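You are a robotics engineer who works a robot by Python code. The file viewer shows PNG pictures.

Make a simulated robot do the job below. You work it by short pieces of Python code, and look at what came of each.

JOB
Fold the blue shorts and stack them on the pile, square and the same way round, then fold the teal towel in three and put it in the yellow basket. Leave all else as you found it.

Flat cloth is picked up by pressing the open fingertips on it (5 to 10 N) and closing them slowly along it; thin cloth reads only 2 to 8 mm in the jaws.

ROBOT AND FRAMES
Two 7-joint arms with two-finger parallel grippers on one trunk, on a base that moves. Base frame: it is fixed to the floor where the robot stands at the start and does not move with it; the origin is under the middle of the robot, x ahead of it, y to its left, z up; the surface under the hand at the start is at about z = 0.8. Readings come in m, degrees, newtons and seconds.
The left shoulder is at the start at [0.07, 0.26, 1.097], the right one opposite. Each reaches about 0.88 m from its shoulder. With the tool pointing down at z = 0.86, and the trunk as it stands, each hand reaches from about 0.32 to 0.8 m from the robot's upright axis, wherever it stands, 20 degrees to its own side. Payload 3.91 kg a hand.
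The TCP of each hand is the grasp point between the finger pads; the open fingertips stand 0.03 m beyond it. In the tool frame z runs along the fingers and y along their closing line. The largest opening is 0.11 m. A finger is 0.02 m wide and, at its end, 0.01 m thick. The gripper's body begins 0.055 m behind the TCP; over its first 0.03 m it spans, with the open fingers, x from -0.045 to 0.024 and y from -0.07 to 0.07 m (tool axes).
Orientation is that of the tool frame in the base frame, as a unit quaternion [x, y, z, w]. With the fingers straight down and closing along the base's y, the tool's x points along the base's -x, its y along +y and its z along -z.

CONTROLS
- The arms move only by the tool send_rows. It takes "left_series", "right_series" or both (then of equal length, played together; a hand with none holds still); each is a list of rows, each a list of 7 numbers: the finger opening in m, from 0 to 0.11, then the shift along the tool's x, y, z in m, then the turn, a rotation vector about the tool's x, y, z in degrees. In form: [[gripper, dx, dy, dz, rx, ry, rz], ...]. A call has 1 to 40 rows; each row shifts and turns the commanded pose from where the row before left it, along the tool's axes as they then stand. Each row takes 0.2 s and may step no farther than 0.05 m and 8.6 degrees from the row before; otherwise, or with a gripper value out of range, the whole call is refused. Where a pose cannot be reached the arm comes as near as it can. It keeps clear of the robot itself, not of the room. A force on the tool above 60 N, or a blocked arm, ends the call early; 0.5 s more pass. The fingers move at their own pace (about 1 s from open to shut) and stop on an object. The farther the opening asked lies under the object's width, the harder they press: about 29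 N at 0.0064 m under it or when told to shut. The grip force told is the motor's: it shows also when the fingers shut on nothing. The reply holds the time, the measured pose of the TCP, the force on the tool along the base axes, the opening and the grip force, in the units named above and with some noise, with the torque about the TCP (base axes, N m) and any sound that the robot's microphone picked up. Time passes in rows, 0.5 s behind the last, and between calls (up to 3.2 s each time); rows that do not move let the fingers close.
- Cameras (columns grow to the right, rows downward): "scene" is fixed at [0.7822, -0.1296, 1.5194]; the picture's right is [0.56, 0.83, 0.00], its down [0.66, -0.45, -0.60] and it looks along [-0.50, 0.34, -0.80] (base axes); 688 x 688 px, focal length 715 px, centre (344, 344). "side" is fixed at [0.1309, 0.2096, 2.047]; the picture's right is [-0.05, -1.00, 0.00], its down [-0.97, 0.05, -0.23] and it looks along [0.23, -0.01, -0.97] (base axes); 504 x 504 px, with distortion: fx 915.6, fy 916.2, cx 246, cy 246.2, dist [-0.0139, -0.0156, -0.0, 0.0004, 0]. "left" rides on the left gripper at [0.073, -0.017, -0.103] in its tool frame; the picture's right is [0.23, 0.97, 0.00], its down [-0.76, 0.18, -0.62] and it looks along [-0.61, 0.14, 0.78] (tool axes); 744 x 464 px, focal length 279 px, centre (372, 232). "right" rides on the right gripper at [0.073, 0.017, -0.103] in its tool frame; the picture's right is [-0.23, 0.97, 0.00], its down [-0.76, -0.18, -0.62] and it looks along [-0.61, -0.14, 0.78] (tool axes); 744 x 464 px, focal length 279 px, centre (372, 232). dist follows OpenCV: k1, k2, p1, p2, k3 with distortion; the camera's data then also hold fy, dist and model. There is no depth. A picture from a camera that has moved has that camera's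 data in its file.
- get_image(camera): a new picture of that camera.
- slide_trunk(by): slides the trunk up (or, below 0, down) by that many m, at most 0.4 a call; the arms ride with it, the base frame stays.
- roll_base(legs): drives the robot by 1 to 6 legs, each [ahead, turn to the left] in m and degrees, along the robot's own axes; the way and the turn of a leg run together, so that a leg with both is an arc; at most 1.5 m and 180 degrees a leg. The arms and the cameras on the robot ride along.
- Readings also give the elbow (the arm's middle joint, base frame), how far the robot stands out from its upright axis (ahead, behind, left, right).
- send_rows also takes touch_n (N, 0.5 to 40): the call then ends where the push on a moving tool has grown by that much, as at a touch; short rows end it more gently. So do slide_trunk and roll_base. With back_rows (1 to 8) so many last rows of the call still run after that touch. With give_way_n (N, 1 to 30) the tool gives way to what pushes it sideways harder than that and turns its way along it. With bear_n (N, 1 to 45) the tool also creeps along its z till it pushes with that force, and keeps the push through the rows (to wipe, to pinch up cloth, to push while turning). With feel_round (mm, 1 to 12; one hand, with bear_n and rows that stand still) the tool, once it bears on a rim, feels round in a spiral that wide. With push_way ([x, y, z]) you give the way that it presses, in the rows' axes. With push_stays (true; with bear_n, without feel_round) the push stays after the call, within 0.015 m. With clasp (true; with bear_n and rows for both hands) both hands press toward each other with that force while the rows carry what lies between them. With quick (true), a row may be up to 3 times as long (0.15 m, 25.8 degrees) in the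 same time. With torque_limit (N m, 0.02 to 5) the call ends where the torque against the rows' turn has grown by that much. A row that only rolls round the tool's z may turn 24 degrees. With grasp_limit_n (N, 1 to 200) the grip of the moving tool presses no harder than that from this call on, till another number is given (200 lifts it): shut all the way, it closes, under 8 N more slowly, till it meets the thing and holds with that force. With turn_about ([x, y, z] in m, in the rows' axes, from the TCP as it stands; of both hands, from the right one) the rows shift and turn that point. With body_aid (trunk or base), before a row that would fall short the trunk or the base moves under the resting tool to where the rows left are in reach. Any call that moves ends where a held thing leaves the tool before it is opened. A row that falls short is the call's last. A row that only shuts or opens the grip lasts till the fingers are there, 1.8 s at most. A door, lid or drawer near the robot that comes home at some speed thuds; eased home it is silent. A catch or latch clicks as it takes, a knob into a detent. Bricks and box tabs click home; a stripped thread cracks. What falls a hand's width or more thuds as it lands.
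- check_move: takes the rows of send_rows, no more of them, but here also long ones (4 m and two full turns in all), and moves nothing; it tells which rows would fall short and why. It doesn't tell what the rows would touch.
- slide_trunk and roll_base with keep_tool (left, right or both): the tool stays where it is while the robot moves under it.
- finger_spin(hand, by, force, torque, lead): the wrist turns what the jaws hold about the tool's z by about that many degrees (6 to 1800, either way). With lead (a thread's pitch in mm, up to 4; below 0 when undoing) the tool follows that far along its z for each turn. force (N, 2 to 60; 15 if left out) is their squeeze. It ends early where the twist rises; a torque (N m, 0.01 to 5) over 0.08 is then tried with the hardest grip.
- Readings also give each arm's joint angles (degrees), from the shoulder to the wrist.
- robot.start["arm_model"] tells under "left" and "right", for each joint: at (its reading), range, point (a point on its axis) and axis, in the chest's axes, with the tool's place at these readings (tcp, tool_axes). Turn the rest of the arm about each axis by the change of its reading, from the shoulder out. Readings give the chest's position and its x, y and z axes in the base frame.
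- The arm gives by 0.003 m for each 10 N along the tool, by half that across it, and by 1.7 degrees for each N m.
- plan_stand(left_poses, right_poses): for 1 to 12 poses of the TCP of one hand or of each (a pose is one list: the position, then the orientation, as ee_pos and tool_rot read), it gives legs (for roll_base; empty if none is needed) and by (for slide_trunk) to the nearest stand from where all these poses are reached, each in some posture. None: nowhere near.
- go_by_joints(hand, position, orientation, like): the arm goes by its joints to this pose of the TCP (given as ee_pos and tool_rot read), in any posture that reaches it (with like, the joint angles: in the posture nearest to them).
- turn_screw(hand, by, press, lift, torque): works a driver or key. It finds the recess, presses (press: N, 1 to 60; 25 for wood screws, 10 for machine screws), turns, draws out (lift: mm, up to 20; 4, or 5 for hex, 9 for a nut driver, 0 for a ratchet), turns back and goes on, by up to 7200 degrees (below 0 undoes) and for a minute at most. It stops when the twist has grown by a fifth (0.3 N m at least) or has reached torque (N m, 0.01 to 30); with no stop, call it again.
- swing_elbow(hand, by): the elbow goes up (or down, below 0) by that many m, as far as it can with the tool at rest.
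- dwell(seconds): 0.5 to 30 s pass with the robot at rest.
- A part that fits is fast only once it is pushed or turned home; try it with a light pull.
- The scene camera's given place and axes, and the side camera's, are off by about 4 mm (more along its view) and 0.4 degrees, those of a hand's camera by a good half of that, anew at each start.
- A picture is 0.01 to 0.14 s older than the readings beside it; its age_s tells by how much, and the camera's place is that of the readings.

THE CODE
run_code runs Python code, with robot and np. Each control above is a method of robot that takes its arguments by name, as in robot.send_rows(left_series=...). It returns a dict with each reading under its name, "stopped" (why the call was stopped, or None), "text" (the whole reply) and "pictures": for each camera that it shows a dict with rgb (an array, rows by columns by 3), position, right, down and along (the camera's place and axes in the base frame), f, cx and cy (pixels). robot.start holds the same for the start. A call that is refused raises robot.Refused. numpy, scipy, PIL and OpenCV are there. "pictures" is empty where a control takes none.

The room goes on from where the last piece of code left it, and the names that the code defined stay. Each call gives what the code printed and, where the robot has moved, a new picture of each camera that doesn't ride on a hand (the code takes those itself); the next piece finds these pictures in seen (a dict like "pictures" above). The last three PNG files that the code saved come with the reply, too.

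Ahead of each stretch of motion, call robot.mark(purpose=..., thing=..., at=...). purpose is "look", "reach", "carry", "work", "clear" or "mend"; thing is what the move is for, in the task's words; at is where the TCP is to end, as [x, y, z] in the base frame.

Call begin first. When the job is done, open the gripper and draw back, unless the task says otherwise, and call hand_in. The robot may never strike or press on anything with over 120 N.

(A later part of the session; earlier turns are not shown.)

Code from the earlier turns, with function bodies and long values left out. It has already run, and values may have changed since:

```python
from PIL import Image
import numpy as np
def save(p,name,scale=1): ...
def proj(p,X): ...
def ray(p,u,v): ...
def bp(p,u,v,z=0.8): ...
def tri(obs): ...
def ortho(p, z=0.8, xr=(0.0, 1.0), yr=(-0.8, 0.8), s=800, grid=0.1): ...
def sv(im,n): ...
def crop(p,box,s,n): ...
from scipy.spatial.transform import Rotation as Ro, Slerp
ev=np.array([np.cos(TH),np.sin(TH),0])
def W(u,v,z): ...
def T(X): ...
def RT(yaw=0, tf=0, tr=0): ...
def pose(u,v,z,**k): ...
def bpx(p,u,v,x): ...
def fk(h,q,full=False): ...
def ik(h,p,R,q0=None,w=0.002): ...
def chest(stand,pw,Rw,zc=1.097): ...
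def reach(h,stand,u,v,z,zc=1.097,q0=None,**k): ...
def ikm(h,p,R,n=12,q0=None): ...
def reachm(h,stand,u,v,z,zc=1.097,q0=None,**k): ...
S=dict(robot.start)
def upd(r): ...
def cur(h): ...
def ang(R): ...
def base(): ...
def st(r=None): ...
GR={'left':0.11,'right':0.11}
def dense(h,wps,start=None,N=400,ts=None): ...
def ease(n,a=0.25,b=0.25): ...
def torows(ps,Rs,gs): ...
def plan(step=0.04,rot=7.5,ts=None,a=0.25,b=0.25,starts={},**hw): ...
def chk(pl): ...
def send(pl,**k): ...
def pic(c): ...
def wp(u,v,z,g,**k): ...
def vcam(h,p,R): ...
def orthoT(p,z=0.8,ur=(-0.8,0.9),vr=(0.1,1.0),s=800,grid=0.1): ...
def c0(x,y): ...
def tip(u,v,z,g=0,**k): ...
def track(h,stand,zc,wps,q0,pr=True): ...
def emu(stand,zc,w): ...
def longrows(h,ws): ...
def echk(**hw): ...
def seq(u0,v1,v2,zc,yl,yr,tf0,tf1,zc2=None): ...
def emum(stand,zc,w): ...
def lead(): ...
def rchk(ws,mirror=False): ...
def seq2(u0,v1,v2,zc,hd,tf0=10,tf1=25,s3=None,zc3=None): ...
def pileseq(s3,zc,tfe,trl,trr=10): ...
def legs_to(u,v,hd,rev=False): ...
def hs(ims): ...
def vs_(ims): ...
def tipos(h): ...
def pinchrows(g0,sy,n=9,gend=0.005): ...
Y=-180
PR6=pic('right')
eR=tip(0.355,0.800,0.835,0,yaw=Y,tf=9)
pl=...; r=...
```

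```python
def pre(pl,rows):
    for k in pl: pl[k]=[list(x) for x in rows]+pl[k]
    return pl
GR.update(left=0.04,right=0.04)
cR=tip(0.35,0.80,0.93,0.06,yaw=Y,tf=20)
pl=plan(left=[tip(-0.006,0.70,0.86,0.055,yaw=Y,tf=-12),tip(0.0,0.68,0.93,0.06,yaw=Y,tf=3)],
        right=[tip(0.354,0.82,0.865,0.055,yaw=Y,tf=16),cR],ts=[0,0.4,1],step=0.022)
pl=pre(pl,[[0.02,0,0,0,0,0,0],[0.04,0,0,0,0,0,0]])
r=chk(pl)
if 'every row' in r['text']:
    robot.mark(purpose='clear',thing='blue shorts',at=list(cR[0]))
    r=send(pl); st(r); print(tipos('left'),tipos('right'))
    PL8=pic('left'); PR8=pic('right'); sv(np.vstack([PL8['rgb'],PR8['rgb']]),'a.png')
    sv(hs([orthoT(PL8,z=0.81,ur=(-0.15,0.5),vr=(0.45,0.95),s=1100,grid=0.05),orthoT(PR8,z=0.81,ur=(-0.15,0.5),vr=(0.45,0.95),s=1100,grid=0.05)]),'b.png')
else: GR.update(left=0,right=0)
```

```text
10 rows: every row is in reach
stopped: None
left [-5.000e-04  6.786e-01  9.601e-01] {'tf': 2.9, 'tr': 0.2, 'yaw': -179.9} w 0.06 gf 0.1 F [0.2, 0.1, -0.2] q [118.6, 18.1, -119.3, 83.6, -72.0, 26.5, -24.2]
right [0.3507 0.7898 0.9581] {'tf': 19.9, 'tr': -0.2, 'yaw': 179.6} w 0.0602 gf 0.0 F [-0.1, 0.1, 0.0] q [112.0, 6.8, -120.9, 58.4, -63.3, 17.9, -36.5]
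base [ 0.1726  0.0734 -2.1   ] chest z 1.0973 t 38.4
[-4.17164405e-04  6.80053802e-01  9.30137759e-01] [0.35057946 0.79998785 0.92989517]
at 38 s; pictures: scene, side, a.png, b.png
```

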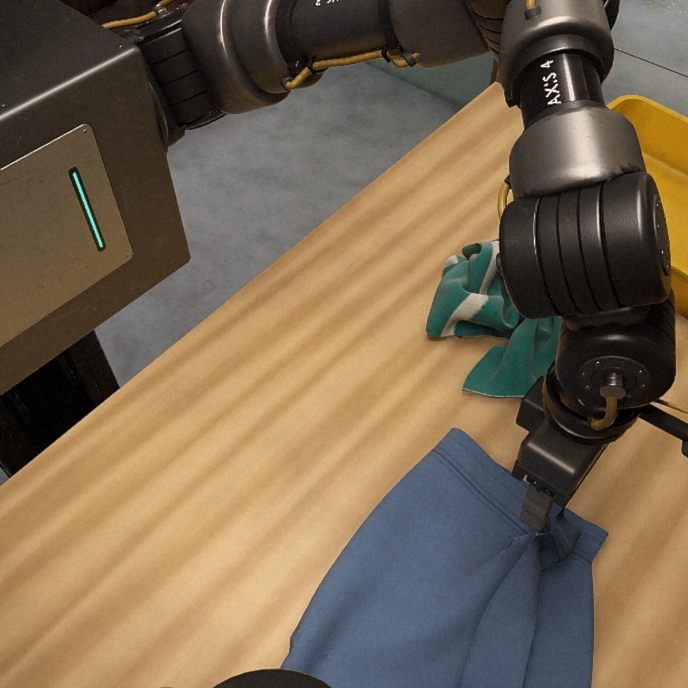

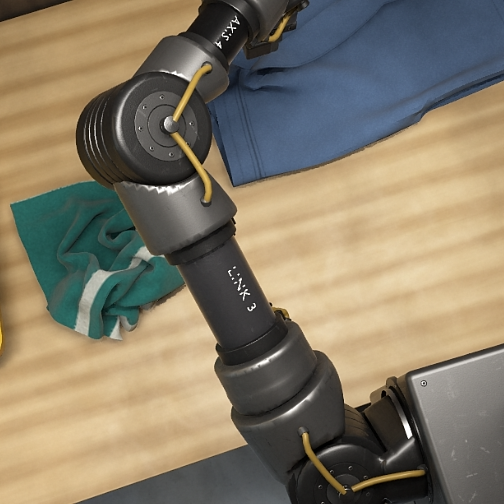

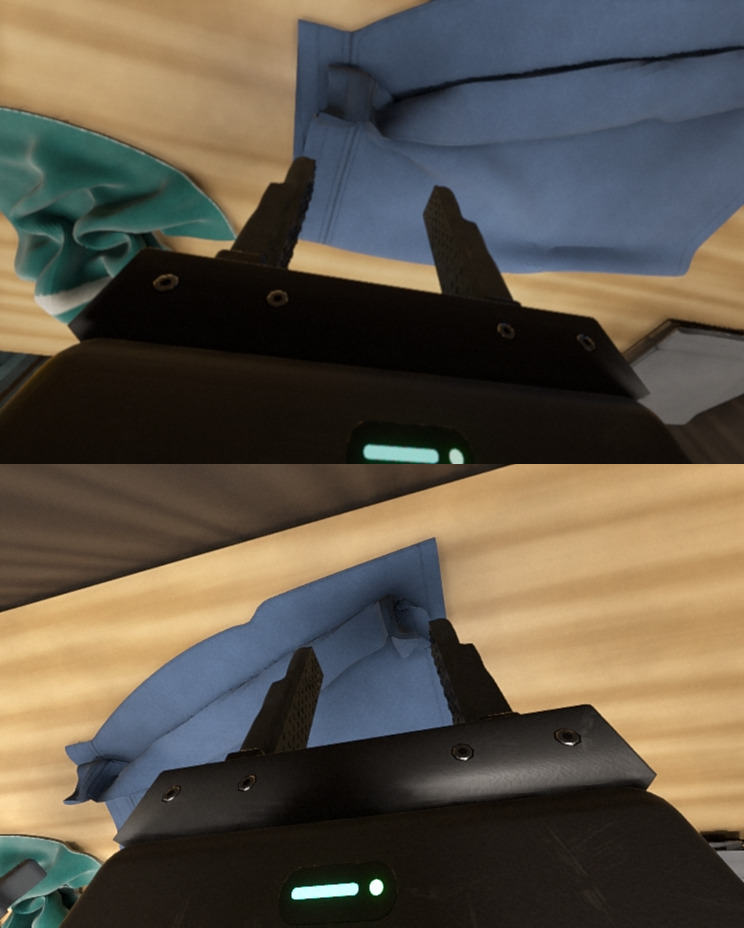

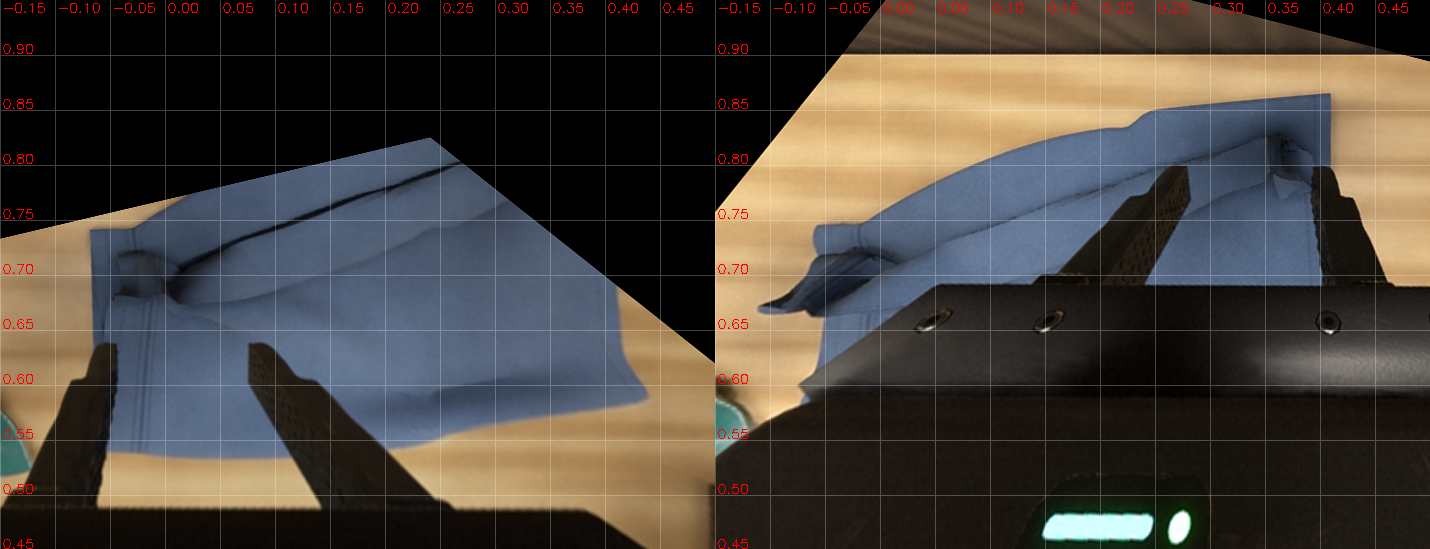

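```python
PL8=pic('left'); PR8=pic('right'); sc=pic('scene')
def cropi(p,box,s,g=0.7):
    im=(np.clip((p['rgb'].astype(float)/255)**g,0,1)*255).astype(np.uint8)
    im=Image.fromarray(im).crop(box); return np.array(im.resize((int(im.width*s),int(im.height*s)),Image.BICUBIC))
sv(cropi(PL8,(280,0,744,260),3),'a.png'); sv(cropi(PR8,(40,50,480,380),3),'b.png'); sv(cropi(sc,(400,440,640,688),4),'c.png')
```

```text
at 38 s; pictures: a.png, b.png, c.png
```

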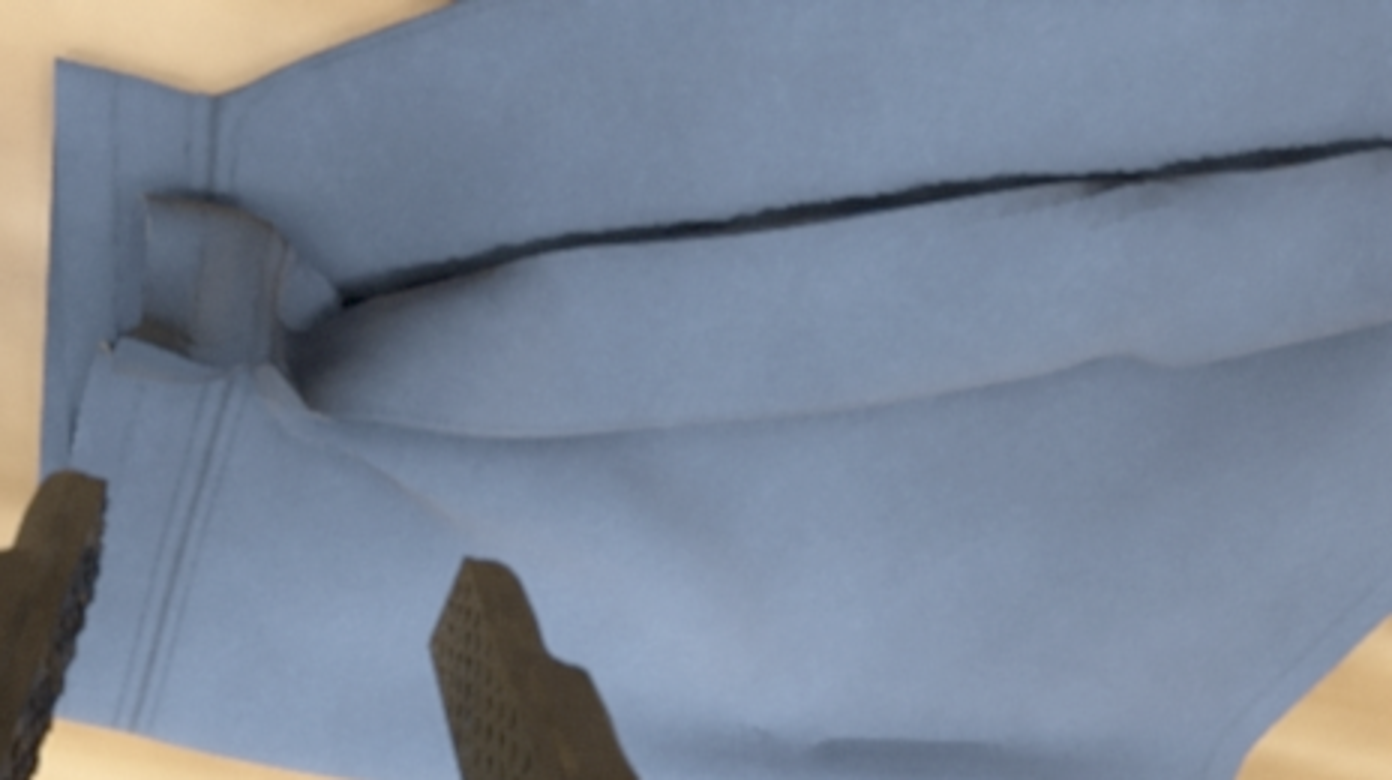

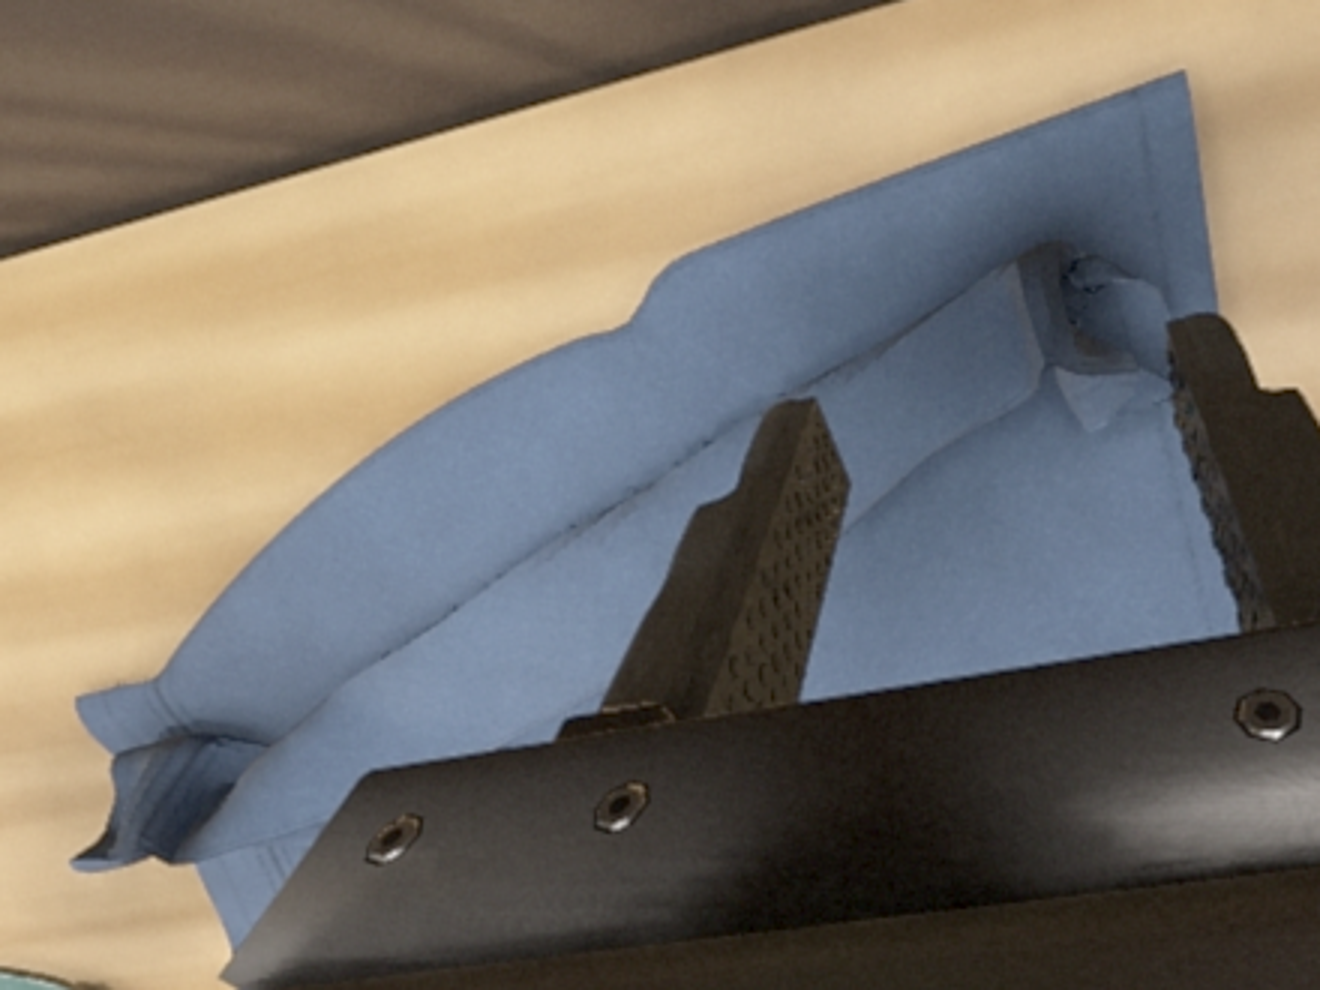

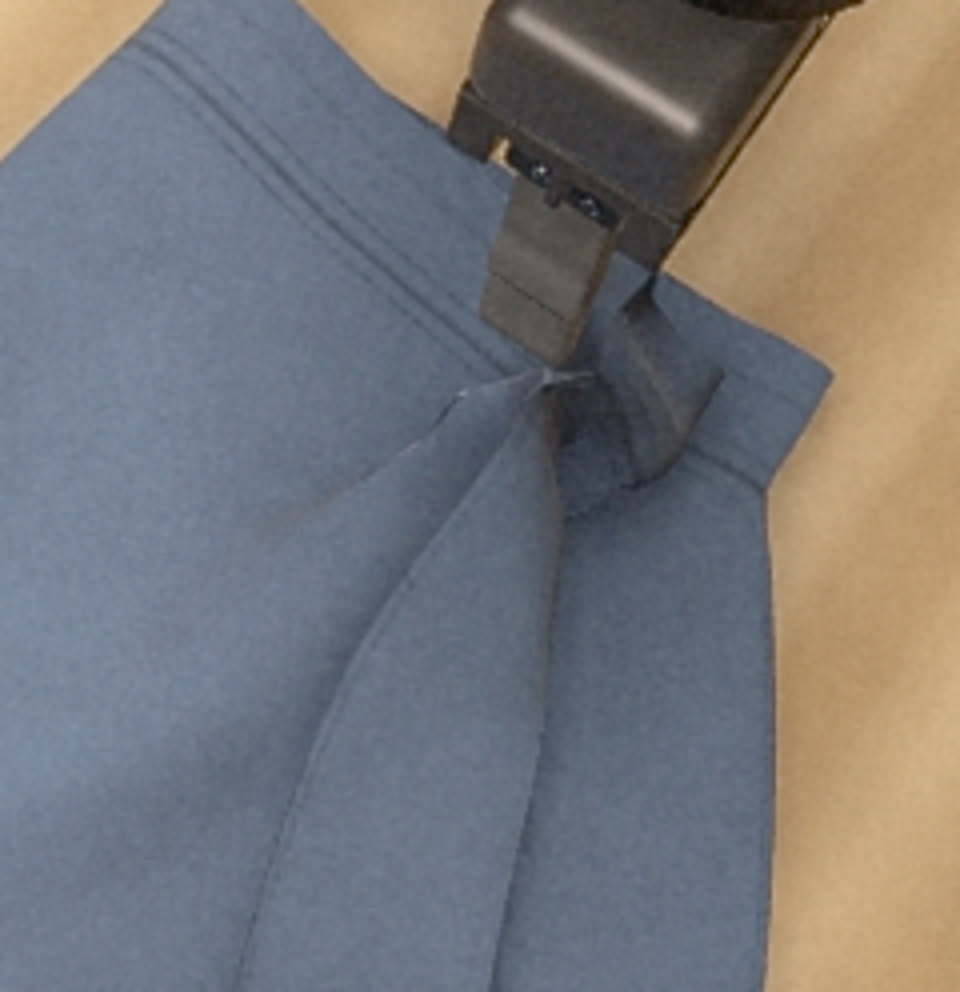

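```python
sd=pic('side')
sv(cropi(sd,(200,0,504,200),4),'a.png')
def planesweep(pa,pb,uv,zs=np.arange(0.8,0.85,0.002),hw=0.015):
    out=[]
    for z in zs:
        kw=dict(z=z,ur=(uv[0]-hw,uv[0]+hw),vr=(uv[1]-hw,uv[1]+hw),s=1500,grid=0)
        a=orthoT(pa,**kw).astype(float).mean(2);b=orthoT(pb,**kw).astype(float).mean(2)
        a-=a.mean();b-=b.mean(); out.append((a*b).sum()/np.sqrt((a*a).sum()*(b*b).sum()))
    i=int(np.argmax(out)); return round(zs[i],3),round(out[i],2)
ims=[]
for z in [0.815,0.83]:
    ims.append(hs([np.clip(orthoT(p,z=z,ur=(-0.1,0.3),vr=(0.62,0.85),s=1200,grid=0.05).astype(float)*g,0,255).astype(np.uint8) for p,g in[(PL8,1.3),(sc,1.6),(sd,1.5)]]))
sv(vs_(ims),'b.png')
for p in[PL8,PR8,sc,sd]: print(np.round(T(p['position']),3))
```

```text
[-0.018  0.746  1.066]
[0.369 0.824 1.08 ]
[0.336 0.718 1.519]
[-0.166  0.183  2.047]
at 38 s; pictures: a.png, b.png
```

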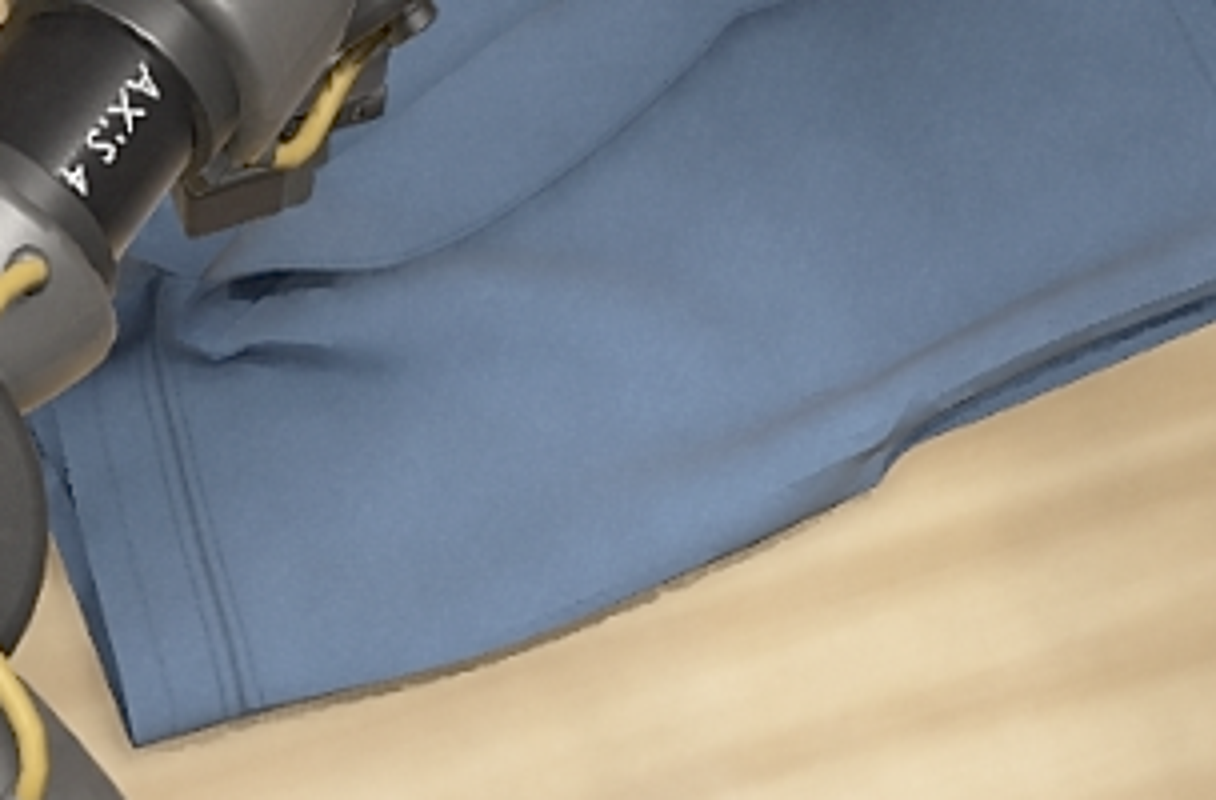

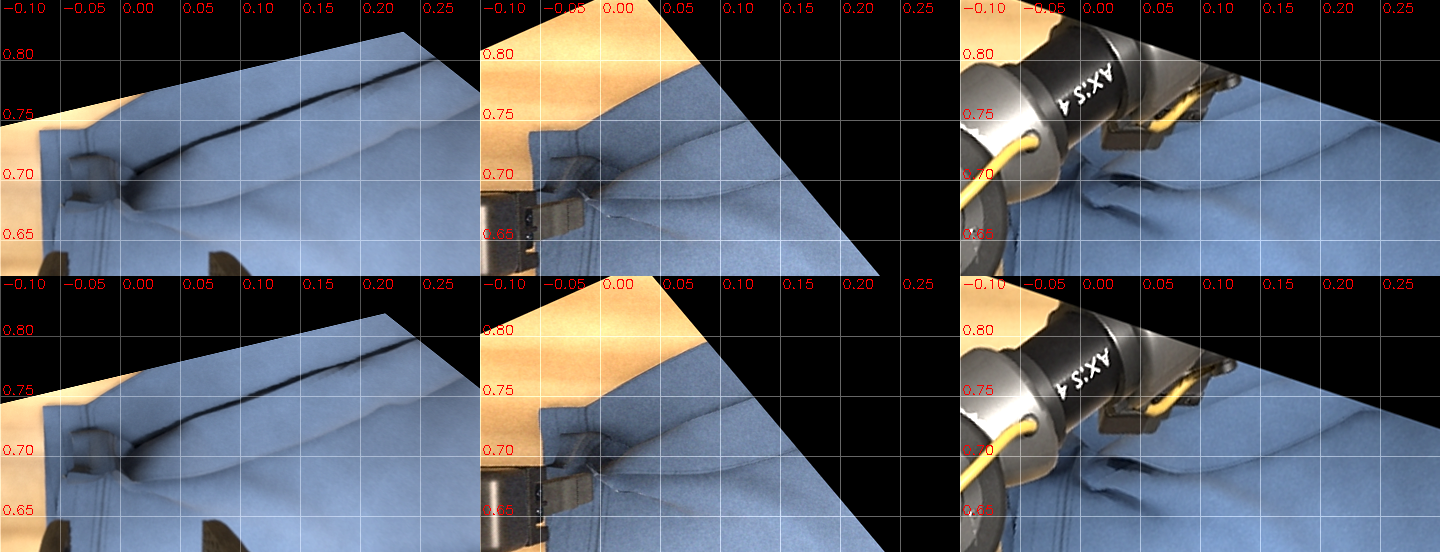

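```python
sL=tip(0.022,0.638,0.818,0.10,yaw=-162,tf=0); sR=tip(0.312,0.728,0.8115,0.10,yaw=-162,tf=2)
p1=plan(left=[tip(0.015,0.642,0.87,0.09,yaw=-168,tf=1),sL],right=[tip(0.322,0.735,0.865,0.09,yaw=-168,tf=8),sR],ts=[0,0.55,1],step=0.025,b=0.4)
eL=tip(0.016,0.765,0.817,0.10,yaw=-162,tf=6); eR=tip(0.316,0.842,0.8165,0.10,yaw=-171,tf=22)
g=dict(GR); GR.update(left=0.1,right=0.1)
p2=plan(left=[tip(0.02,0.70,0.816,0.1,yaw=-162,tf=0),eL,tip(0.02,0.76,0.85,0.1,yaw=-164,tf=8),tip(0.03,0.72,0.93,0.09,yaw=-170,tf=8)],
        right=[tip(0.312,0.785,0.812,0.1,yaw=-165,tf=6),eR,tip(0.316,0.84,0.85,0.1,yaw=-172,tf=23),tip(0.31,0.81,0.93,0.09,yaw=-175,tf=20)],
        starts=dict(left=sL[:2],right=sR[:2]),ts=[0,0.34,0.68,0.8,1],step=0.02,a=0.15,b=0.15)
GR.update(g)
pl={k:p1[k]+p2[k] for k in p1}; r=chk(pl)
if 'every row' in r['text']:
    robot.mark(purpose='mend',thing='blue shorts, brush the curled edge flat',at=list(tip(0.31,0.81,0.93,0.09,yaw=-175,tf=20)[0]))
    r=send(pl); st(r); print(tipos('left'),tipos('right'))
    PL9=pic('left'); PR9=pic('right'); sv(np.vstack([PL9['rgb'],PR9['rgb']]),'a.png')
    sv(hs([orthoT(PL9,z=0.81,ur=(-0.15,0.5),vr=(0.45,0.95),s=1100,grid=0.05),orthoT(PR9,z=0.81,ur=(-0.15,0.5),vr=(0.45,0.95),s=1100,grid=0.05)]),'b.png')
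```

```text
35 rows: every row is in reach
stopped: None
left [0.03   0.716  0.9592] {'tf': 7.9, 'tr': 0.0, 'yaw': -169.6} w 0.091 gf 0.0 F [0.1, -0.1, -0.2] q [117.0, 12.5, -120.1, 75.6, -69.7, 24.1, -15.0]
right [0.3095 0.8003 0.958 ] {'tf': 19.9, 'tr': 0.0, 'yaw': -174.8} w 0.0893 gf 0.0 F [0.2, -0.1, -0.2] q [110.0, -0.6, -120.8, 48.3, -65.5, 20.4, -43.6]
base [ 0.1726  0.0734 -2.1   ] chest z 1.0968 t 45.9
[0.0299857  0.72013777 0.92948628] [0.30952623 0.81051425 0.9297908 ]
at 46 s; pictures: scene, side, a.png, b.png
```

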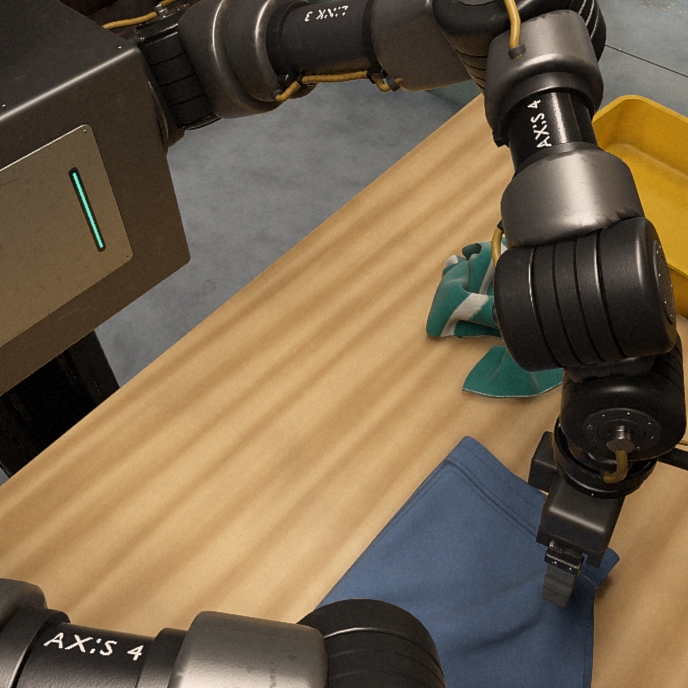

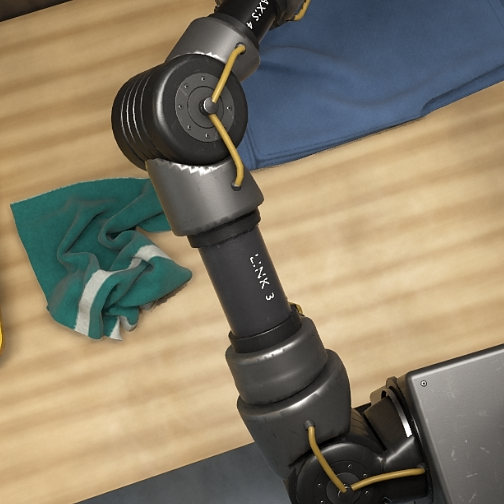

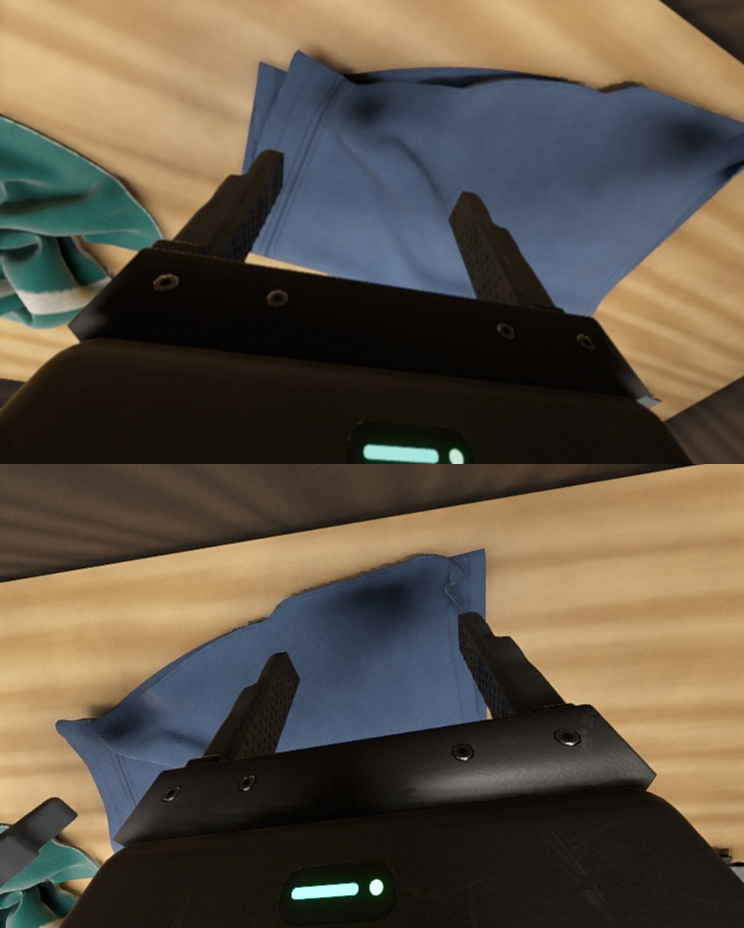

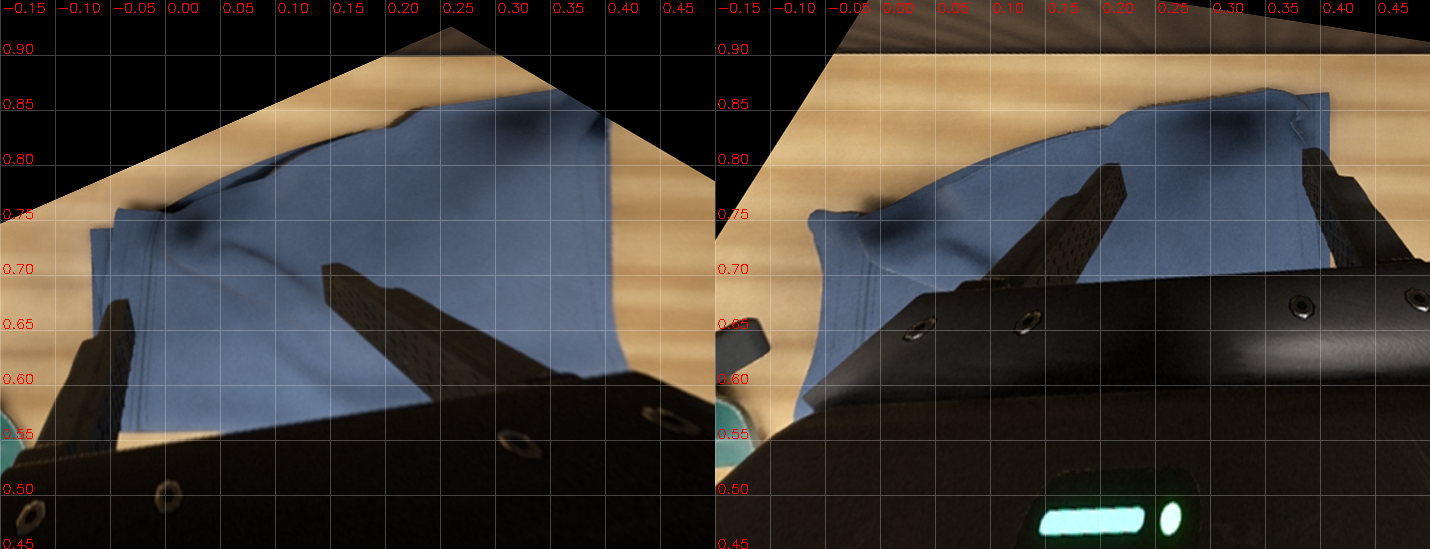

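```python
sv(cropi(PR9,(380,60,520,200),7),'a.png'); sv(cropi(PL9,(230,30,744,330),2.7),'b.png')
sv(hs([orthoT(seen['side'],z=0.81,ur=(-0.15,0.35),vr=(0.45,0.9),s=1300,grid=0.05),orthoT(seen['scene'],z=0.81,ur=(-0.15,0.35),vr=(0.45,0.9),s=1300,grid=0.05)]),'c.png')
```

```text
at 46 s; pictures: a.png, b.png, c.png
```

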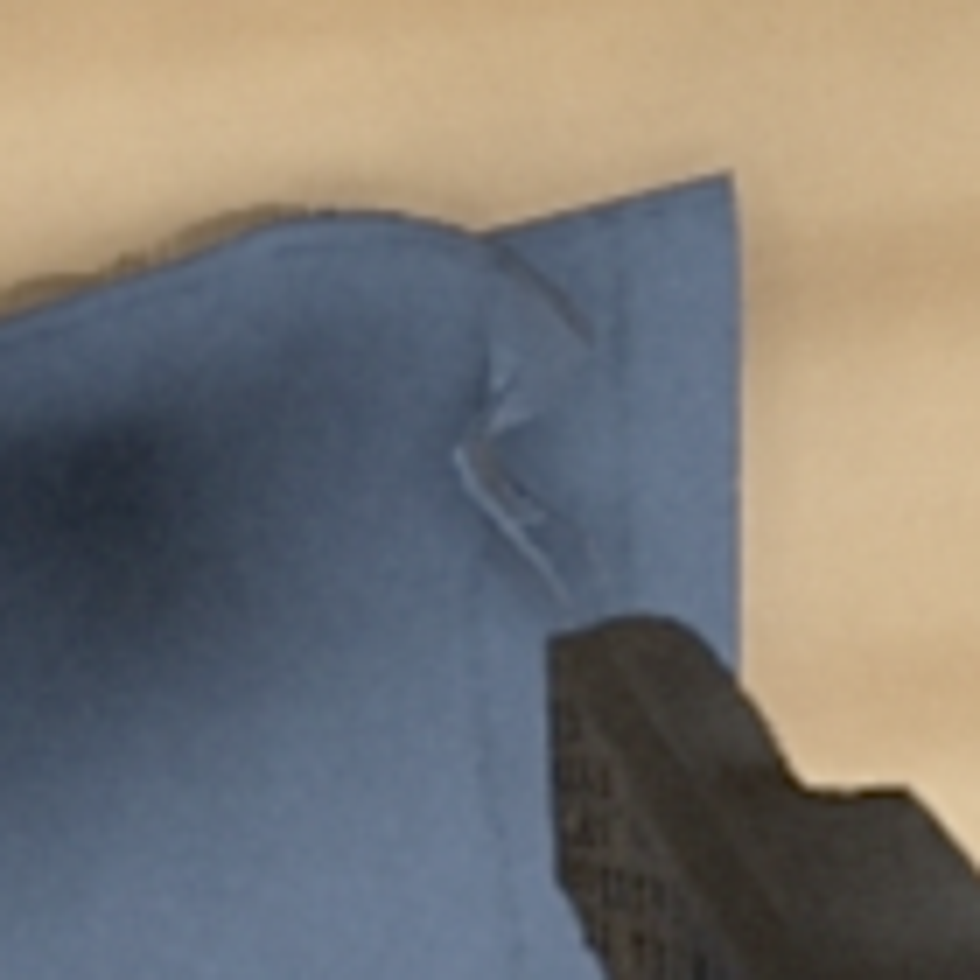

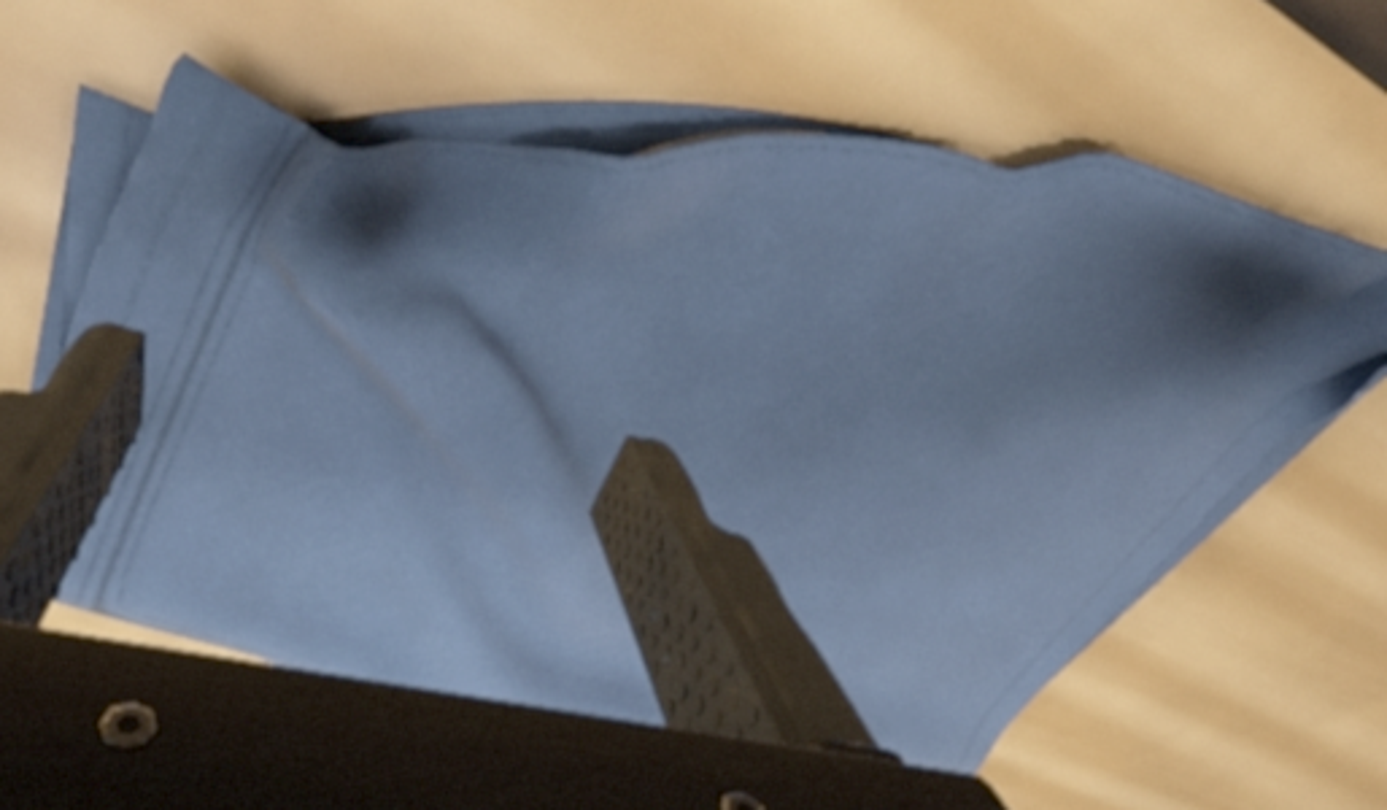

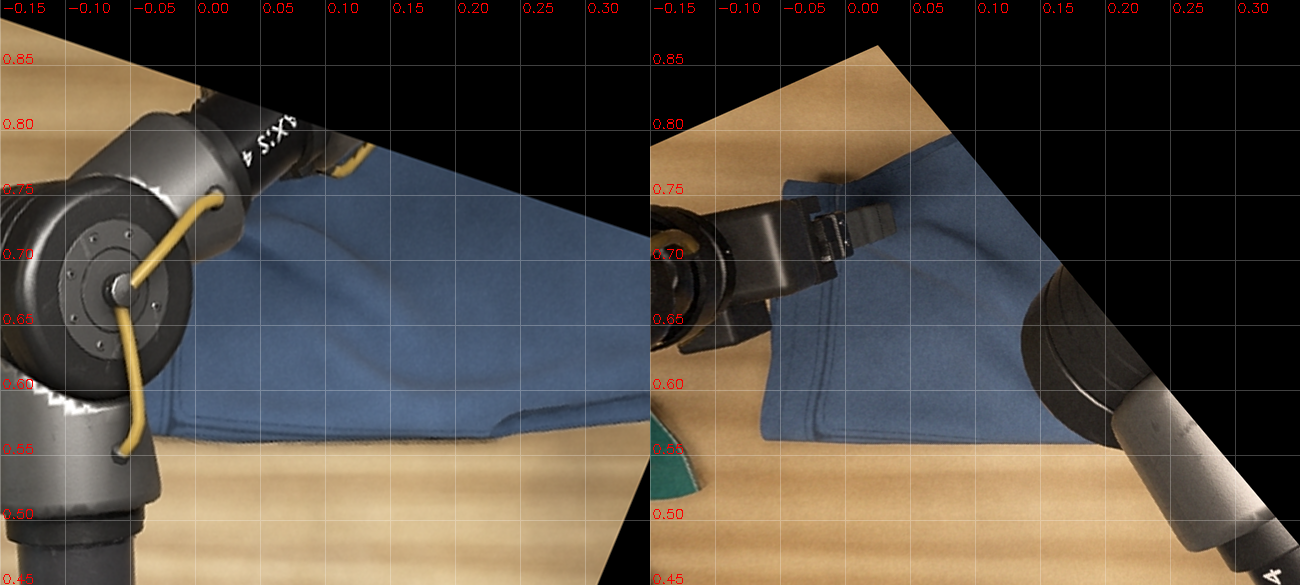

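```python
b=base(); zc=S['chest position'][2]
def short(t): 
    import re
    return ' || '.join(re.sub(r'; (another|no clear|the last pose|with body_aid).*','',l).replace('(1 is at the shoulder)','') for l in t.split('\n'))
for stand in [b,(b[0],b[1],10),(b[0],b[1],20),(b[0],b[1]+0.05,0),(b[0]+0.0,b[1]+0.05,15)]:
  for tfl,tfr in [(10,10),(25,10),(35,10)]:
    L_=[(stand,zc,tip(0.1,0.6,0.9,yaw=Y,tf=tfl)),(stand,zc,tip(0.2,0.605,0.85,yaw=Y,tf=tfl)),(stand,zc,tip(0.2,0.605,0.805,yaw=Y,tf=tfl))]
    R_=[(stand,zc,tip(0.25,0.8,0.9,yaw=Y,tf=tfr+5)),(stand,zc,tip(0.2,0.8,0.85,yaw=Y,tf=tfr)),(stand,zc,tip(0.2,0.8,0.805,yaw=Y,tf=tfr))]
    print(np.round(stand,2),tfl,tfr,short(echk(left=L_,right=R_)))
```

```text
[ 0.17  0.07 -2.1 ] 10 10 left hand would fall short: row 2, 3 (row 2: the arm would meet the other arm; short by 0.034 m and 0.0 degrees || right hand would fall short: row 2, 3 (row 2: joint 3 at its end ; short by 0.031 m and 3.0 degrees
[ 0.17  0.07 -2.1 ] 25 10 left hand would fall short: row 2, 3 (row 2: the arm would meet the other arm; short by 0.023 m and 0.0 degrees || right hand would fall short: row 2, 3 (row 2: joint 3 at its end ; short by 0.031 m and 3.0 degrees
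[ 0.17  0.07 -2.1 ] 35 10 left hand would fall short: row 2 (row 2: the arm would meet the other arm; short by 0.026 m and 0.0 degrees || right hand would fall short: row 2, 3 (row 2: joint 3 at its end ; short by 0.031 m and 3.0 degrees
[ 0.17  0.07 10.  ] 10 10 every row is in reach
[ 0.17  0.07 10.  ] 25 10 every row is in reach
[ 0.17  0.07 10.  ] 35 10 every row is in reach
[ 0.17  0.07 20.  ] 10 10 left hand would fall short: row 2, 3 (row 2: joint 2, 5 at its end ; short by 0.046 m and 0.0 degrees
[ 0.17  0.07 20.  ] 25 10 left hand would fall short: row 2, 3 (row 2: joint 2, 5 at its end ; short by 0.014 m and 0.0 degrees
[ 0.17  0.07 20.  ] 35 10 left hand would fall short: row 2, 3 (row 2: joint 2, 5 at its end ; short by 0.007 m and 0.0 degrees
[0.17 0.12 0.  ] 10 10 every row is in reach
[0.17 0.12 0.  ] 25 10 every row is in reach
[0.17 0.12 0.  ] 35 10 every row is in reach
[ 0.17  0.12 15.  ] 10 10 every row is in reach
[ 0.17  0.12 15.  ] 25 10 every row is in reach
[ 0.17  0.12 15.  ] 35 10 every row is in reach
at 46 s; pictures: scene, side
```

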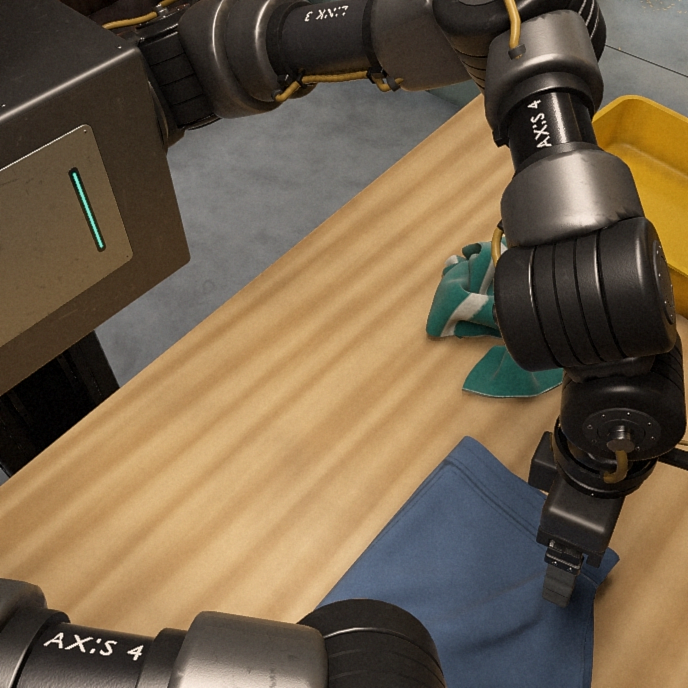

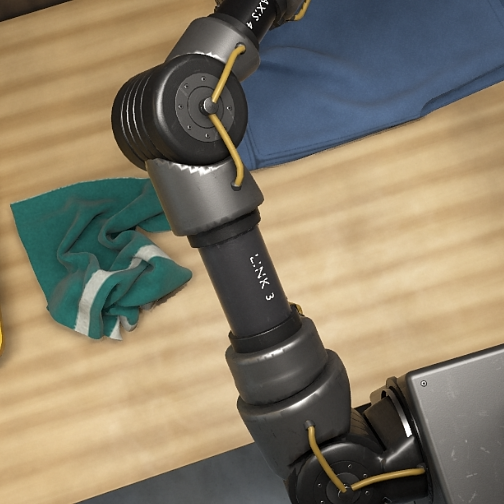

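```python
def pair(u,v,z,psi,al,ar,be=0,sep=0.19,g=0,ber=None):
    # fold line runs from left hand to right hand along d; psi=0: d=+v ; psi=-90: d=+u
    Rz=Ro.from_rotvec([0,0,np.radians(psi)]); out=[]
    for s,a,bb in[(-1,al,be),(1,ar,be if ber is None else ber)]:
        R=Rz*Ro.from_rotvec(np.radians(bb)*ev)*RT(yaw=-180,tf=a)
        t=W(u,v,z)+Rz.apply(ev)*s*sep/2
        out.append((t-0.03*R.as_matrix()[:,2],R,g))
    return out
print(ang(pair(0,0,0,-90,10,10,20)[0][1]))
def pchk(seq):
    L_=[(s,z,p[0]) for s,z,p in seq]; R_=[(s,z,p[1]) for s,z,p in seq]
    return short(echk(left=L_,right=R_))
def full(sA,sB,al,ar,z2,bee,al2=None,ar2=None):
    al2=al if al2 is None else al2; ar2=ar if ar2 is None else ar2
    return [(sA,zc,pair(0.19,0.70,0.88,0,al,ar+3)),(sA,zc,pair(0.2,0.70,0.805,0,al,ar)),(sA,zc,pair(0.2,0.69,0.98,-5,al,ar)),(sA,z2,pair(0.2,0.67,1.09,-25,al,ar)),
      (sB,z2,pair(0.645,0.49,1.09,-90,al2,ar2,5)),(sB,z2,pair(0.645,0.37,0.96,-90,al2,ar2,bee*0.7)),(sB,z2,pair(0.645,0.25,0.845,-90,al2,ar2,bee))]
for sA,al,ar in[(b,10,22),(b,20,22),((b[0],b[1],9),10,10)]:
  for hd in[-48,-56]:
    for z2 in[zc,1.2]:
        print(np.round(sA,2),al,ar,hd,round(z2,2),pchk(full(sA,(b[0],b[1],hd),al,ar,z2,10,5,12)))
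```

```text
{'tf': np.float64(19.7), 'tr': np.float64(10.0), 'yaw': np.float64(86.5)}
[ 0.17  0.07 -2.1 ] 10 22 -48 1.1 left hand would fall short: row 7 (row 7: the arm would meet the robot's body; short by 0.021 m and 0.0 degrees || right hand would fall short: row 5 (row 5: joint 3 at its end ; short by 0.031 m and 18.0 degrees
[ 0.17  0.07 -2.1 ] 10 22 -48 1.2 every row is in reach
[ 0.17  0.07 -2.1 ] 10 22 -56 1.1 left hand would fall short: row 6 (row 6: the arm would meet the other arm; short by 0.162 m and 1.0 degrees || right hand would fall short: row 5, 6 (row 5: joint 2, 3 at its end ; short by 0.066 m and 14.0 degrees
[ 0.17  0.07 -2.1 ] 10 22 -56 1.2 left hand would fall short: row 5 (row 5: the arm would meet the other arm; short by 0.083 m and 10.0 degrees || right hand would fall short: row 5 (row 5: the arm would meet the robot's body; short by 0.047 m and 10.0 degrees
[ 0.17  0.07 -2.1 ] 20 22 -48 1.1 left hand would fall short: row 4, 5, 7 (row 4: the arm would meet the other arm; short by 0.006 m and 1.0 degrees || right hand would fall short: row 4, 5 (row 4: the arm would meet the robot's body; short by 0.016 m and 3.0 degrees
[ 0.17  0.07 -2.1 ] 20 22 -48 1.2 every row is in reach
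[ 0.17  0.07 -2.1 ] 20 22 -56 1.1 left hand would fall short: row 4, 5, 6 (row 4: the arm would meet the other arm; short by 0.006 m and 1.0 degrees || right hand would fall short: row 4, 5, 6 (row 4: the arm would meet the robot's body; short by 0.016 m and 3.0 degrees
[ 0.17  0.07 -2.1 ] 20 22 -56 1.2 right hand would fall short: row 5 (row 5: the arm would meet the robot's body; short by 0.04 m and 9.0 degrees
[0.17 0.07 9.  ] 10 10 -48 1.1 left hand would fall short: row 7 (row 7: the arm would meet the robot's body; short by 0.008 m and 0.0 degrees || right hand would fall short: row 5 (row 5: joint 3 at its end ; short by 0.085 m and 7.0 degrees
[0.17 0.07 9.  ] 10 10 -48 1.2 every row is in reach
[0.17 0.07 9.  ] 10 10 -56 1.1 right hand would fall short: row 5, 6 (row 5: joint 3 at its end ; short by 0.183 m and 4.0 degrees
[0.17 0.07 9.  ] 10 10 -56 1.2 right hand would fall short: row 5 (row 5: joint 2, 3 at its end ; short by 0.051 m and 1.0 degrees
at 46 s; pictures: scene, side
```

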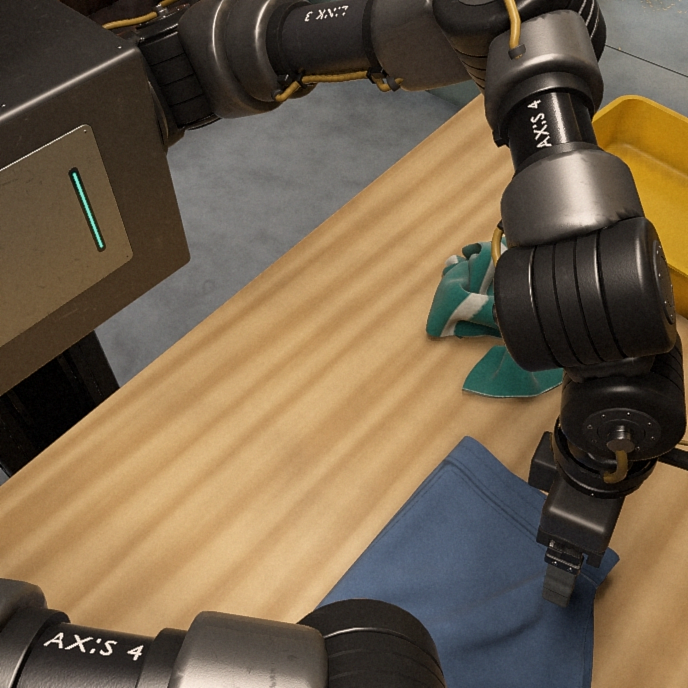

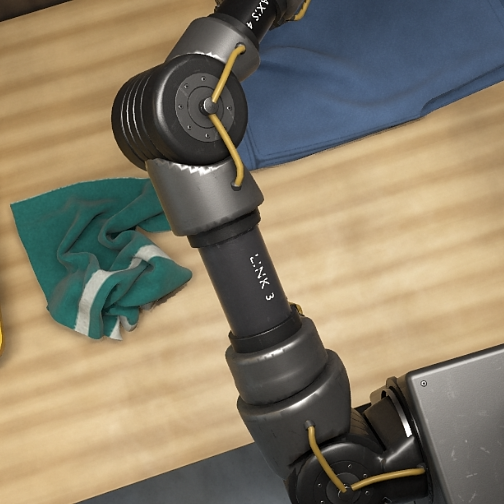

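```python
for z2,hd,bee in[(1.2,-46,10),(1.25,-46,10),(1.25,-48,18),(1.3,-48,18)]:
    print(z2,hd,bee,pchk(full(b,(b[0],b[1],hd),10,21,z2,bee)))
UF=0.199
pa=pair(UF,0.70,0.822,0,10,21,g=0.08); pm=pair(UF,0.70,0.875,0,10,21,g=0.08)
pl=plan(left=[tip(0.13,0.635,0.91,0.085,yaw=-177,tf=10),pm[0],pa[0]],right=[tip(0.25,0.80,0.905,0.085,yaw=-178,tf=21),pm[1],pa[1]],ts=[0,0.45,0.78,1],step=0.028)
r=chk(pl)
if 'every row' in r['text']:
    robot.mark(purpose='reach',thing='blue shorts, middle of the folded strip',at=list(pa[1][0]))
    r=send(pl); st(r)
    pb=pair(UF,0.70,0.813,0,10,21,g=0.08)
    pl=plan(left=[pb[0]],right=[pb[1]],step=0.006)
    for k in pl: pl[k]+= [[0.08,0,0,0,0,0,0]]*6
    r=send(pl,bear_n=8); st(r); print(tipos('left'),tipos('right'))
    PL10=pic('left'); PR10=pic('right'); sv(np.vstack([PL10['rgb'],PR10['rgb']]),'a.png')
```

```text
1.2 -46 10 left hand would fall short: row 2 (row 2: the arm would meet the other arm; short by 0.009 m and 0.0 degrees || right hand would fall short: row 2 (row 2: the arm would meet the other arm; short by 0.011 m and 0.0 degrees
1.25 -46 10 left hand would fall short: row 2 (row 2: the arm would meet the other arm; short by 0.009 m and 0.0 degrees || right hand would fall short: row 2 (row 2: the arm would meet the other arm; short by 0.011 m and 0.0 degrees
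1.25 -48 18 left hand would fall short: row 2, 7 (row 2: the arm would meet the other arm; short by 0.009 m and 0.0 degrees || right hand would fall short: row 2 (row 2: the arm would meet the other arm; short by 0.011 m and 0.0 degrees
1.3 -48 18 left hand would fall short: row 2, 7 (row 2: the arm would meet the other arm; short by 0.009 m and 0.0 degrees || right hand would fall short: row 2 (row 2: the arm would meet the other arm; short by 0.011 m and 0.0 degrees
14 rows: left hand would fall short: row 10 (row 10: the arm would meet the other arm; short by 0.009 m and 0.0 degrees; another posture of the arm reaches the last pose; with body_aid the robot looks for a place from which the rows are in reach)
at 46 s; pictures: scene, side
```

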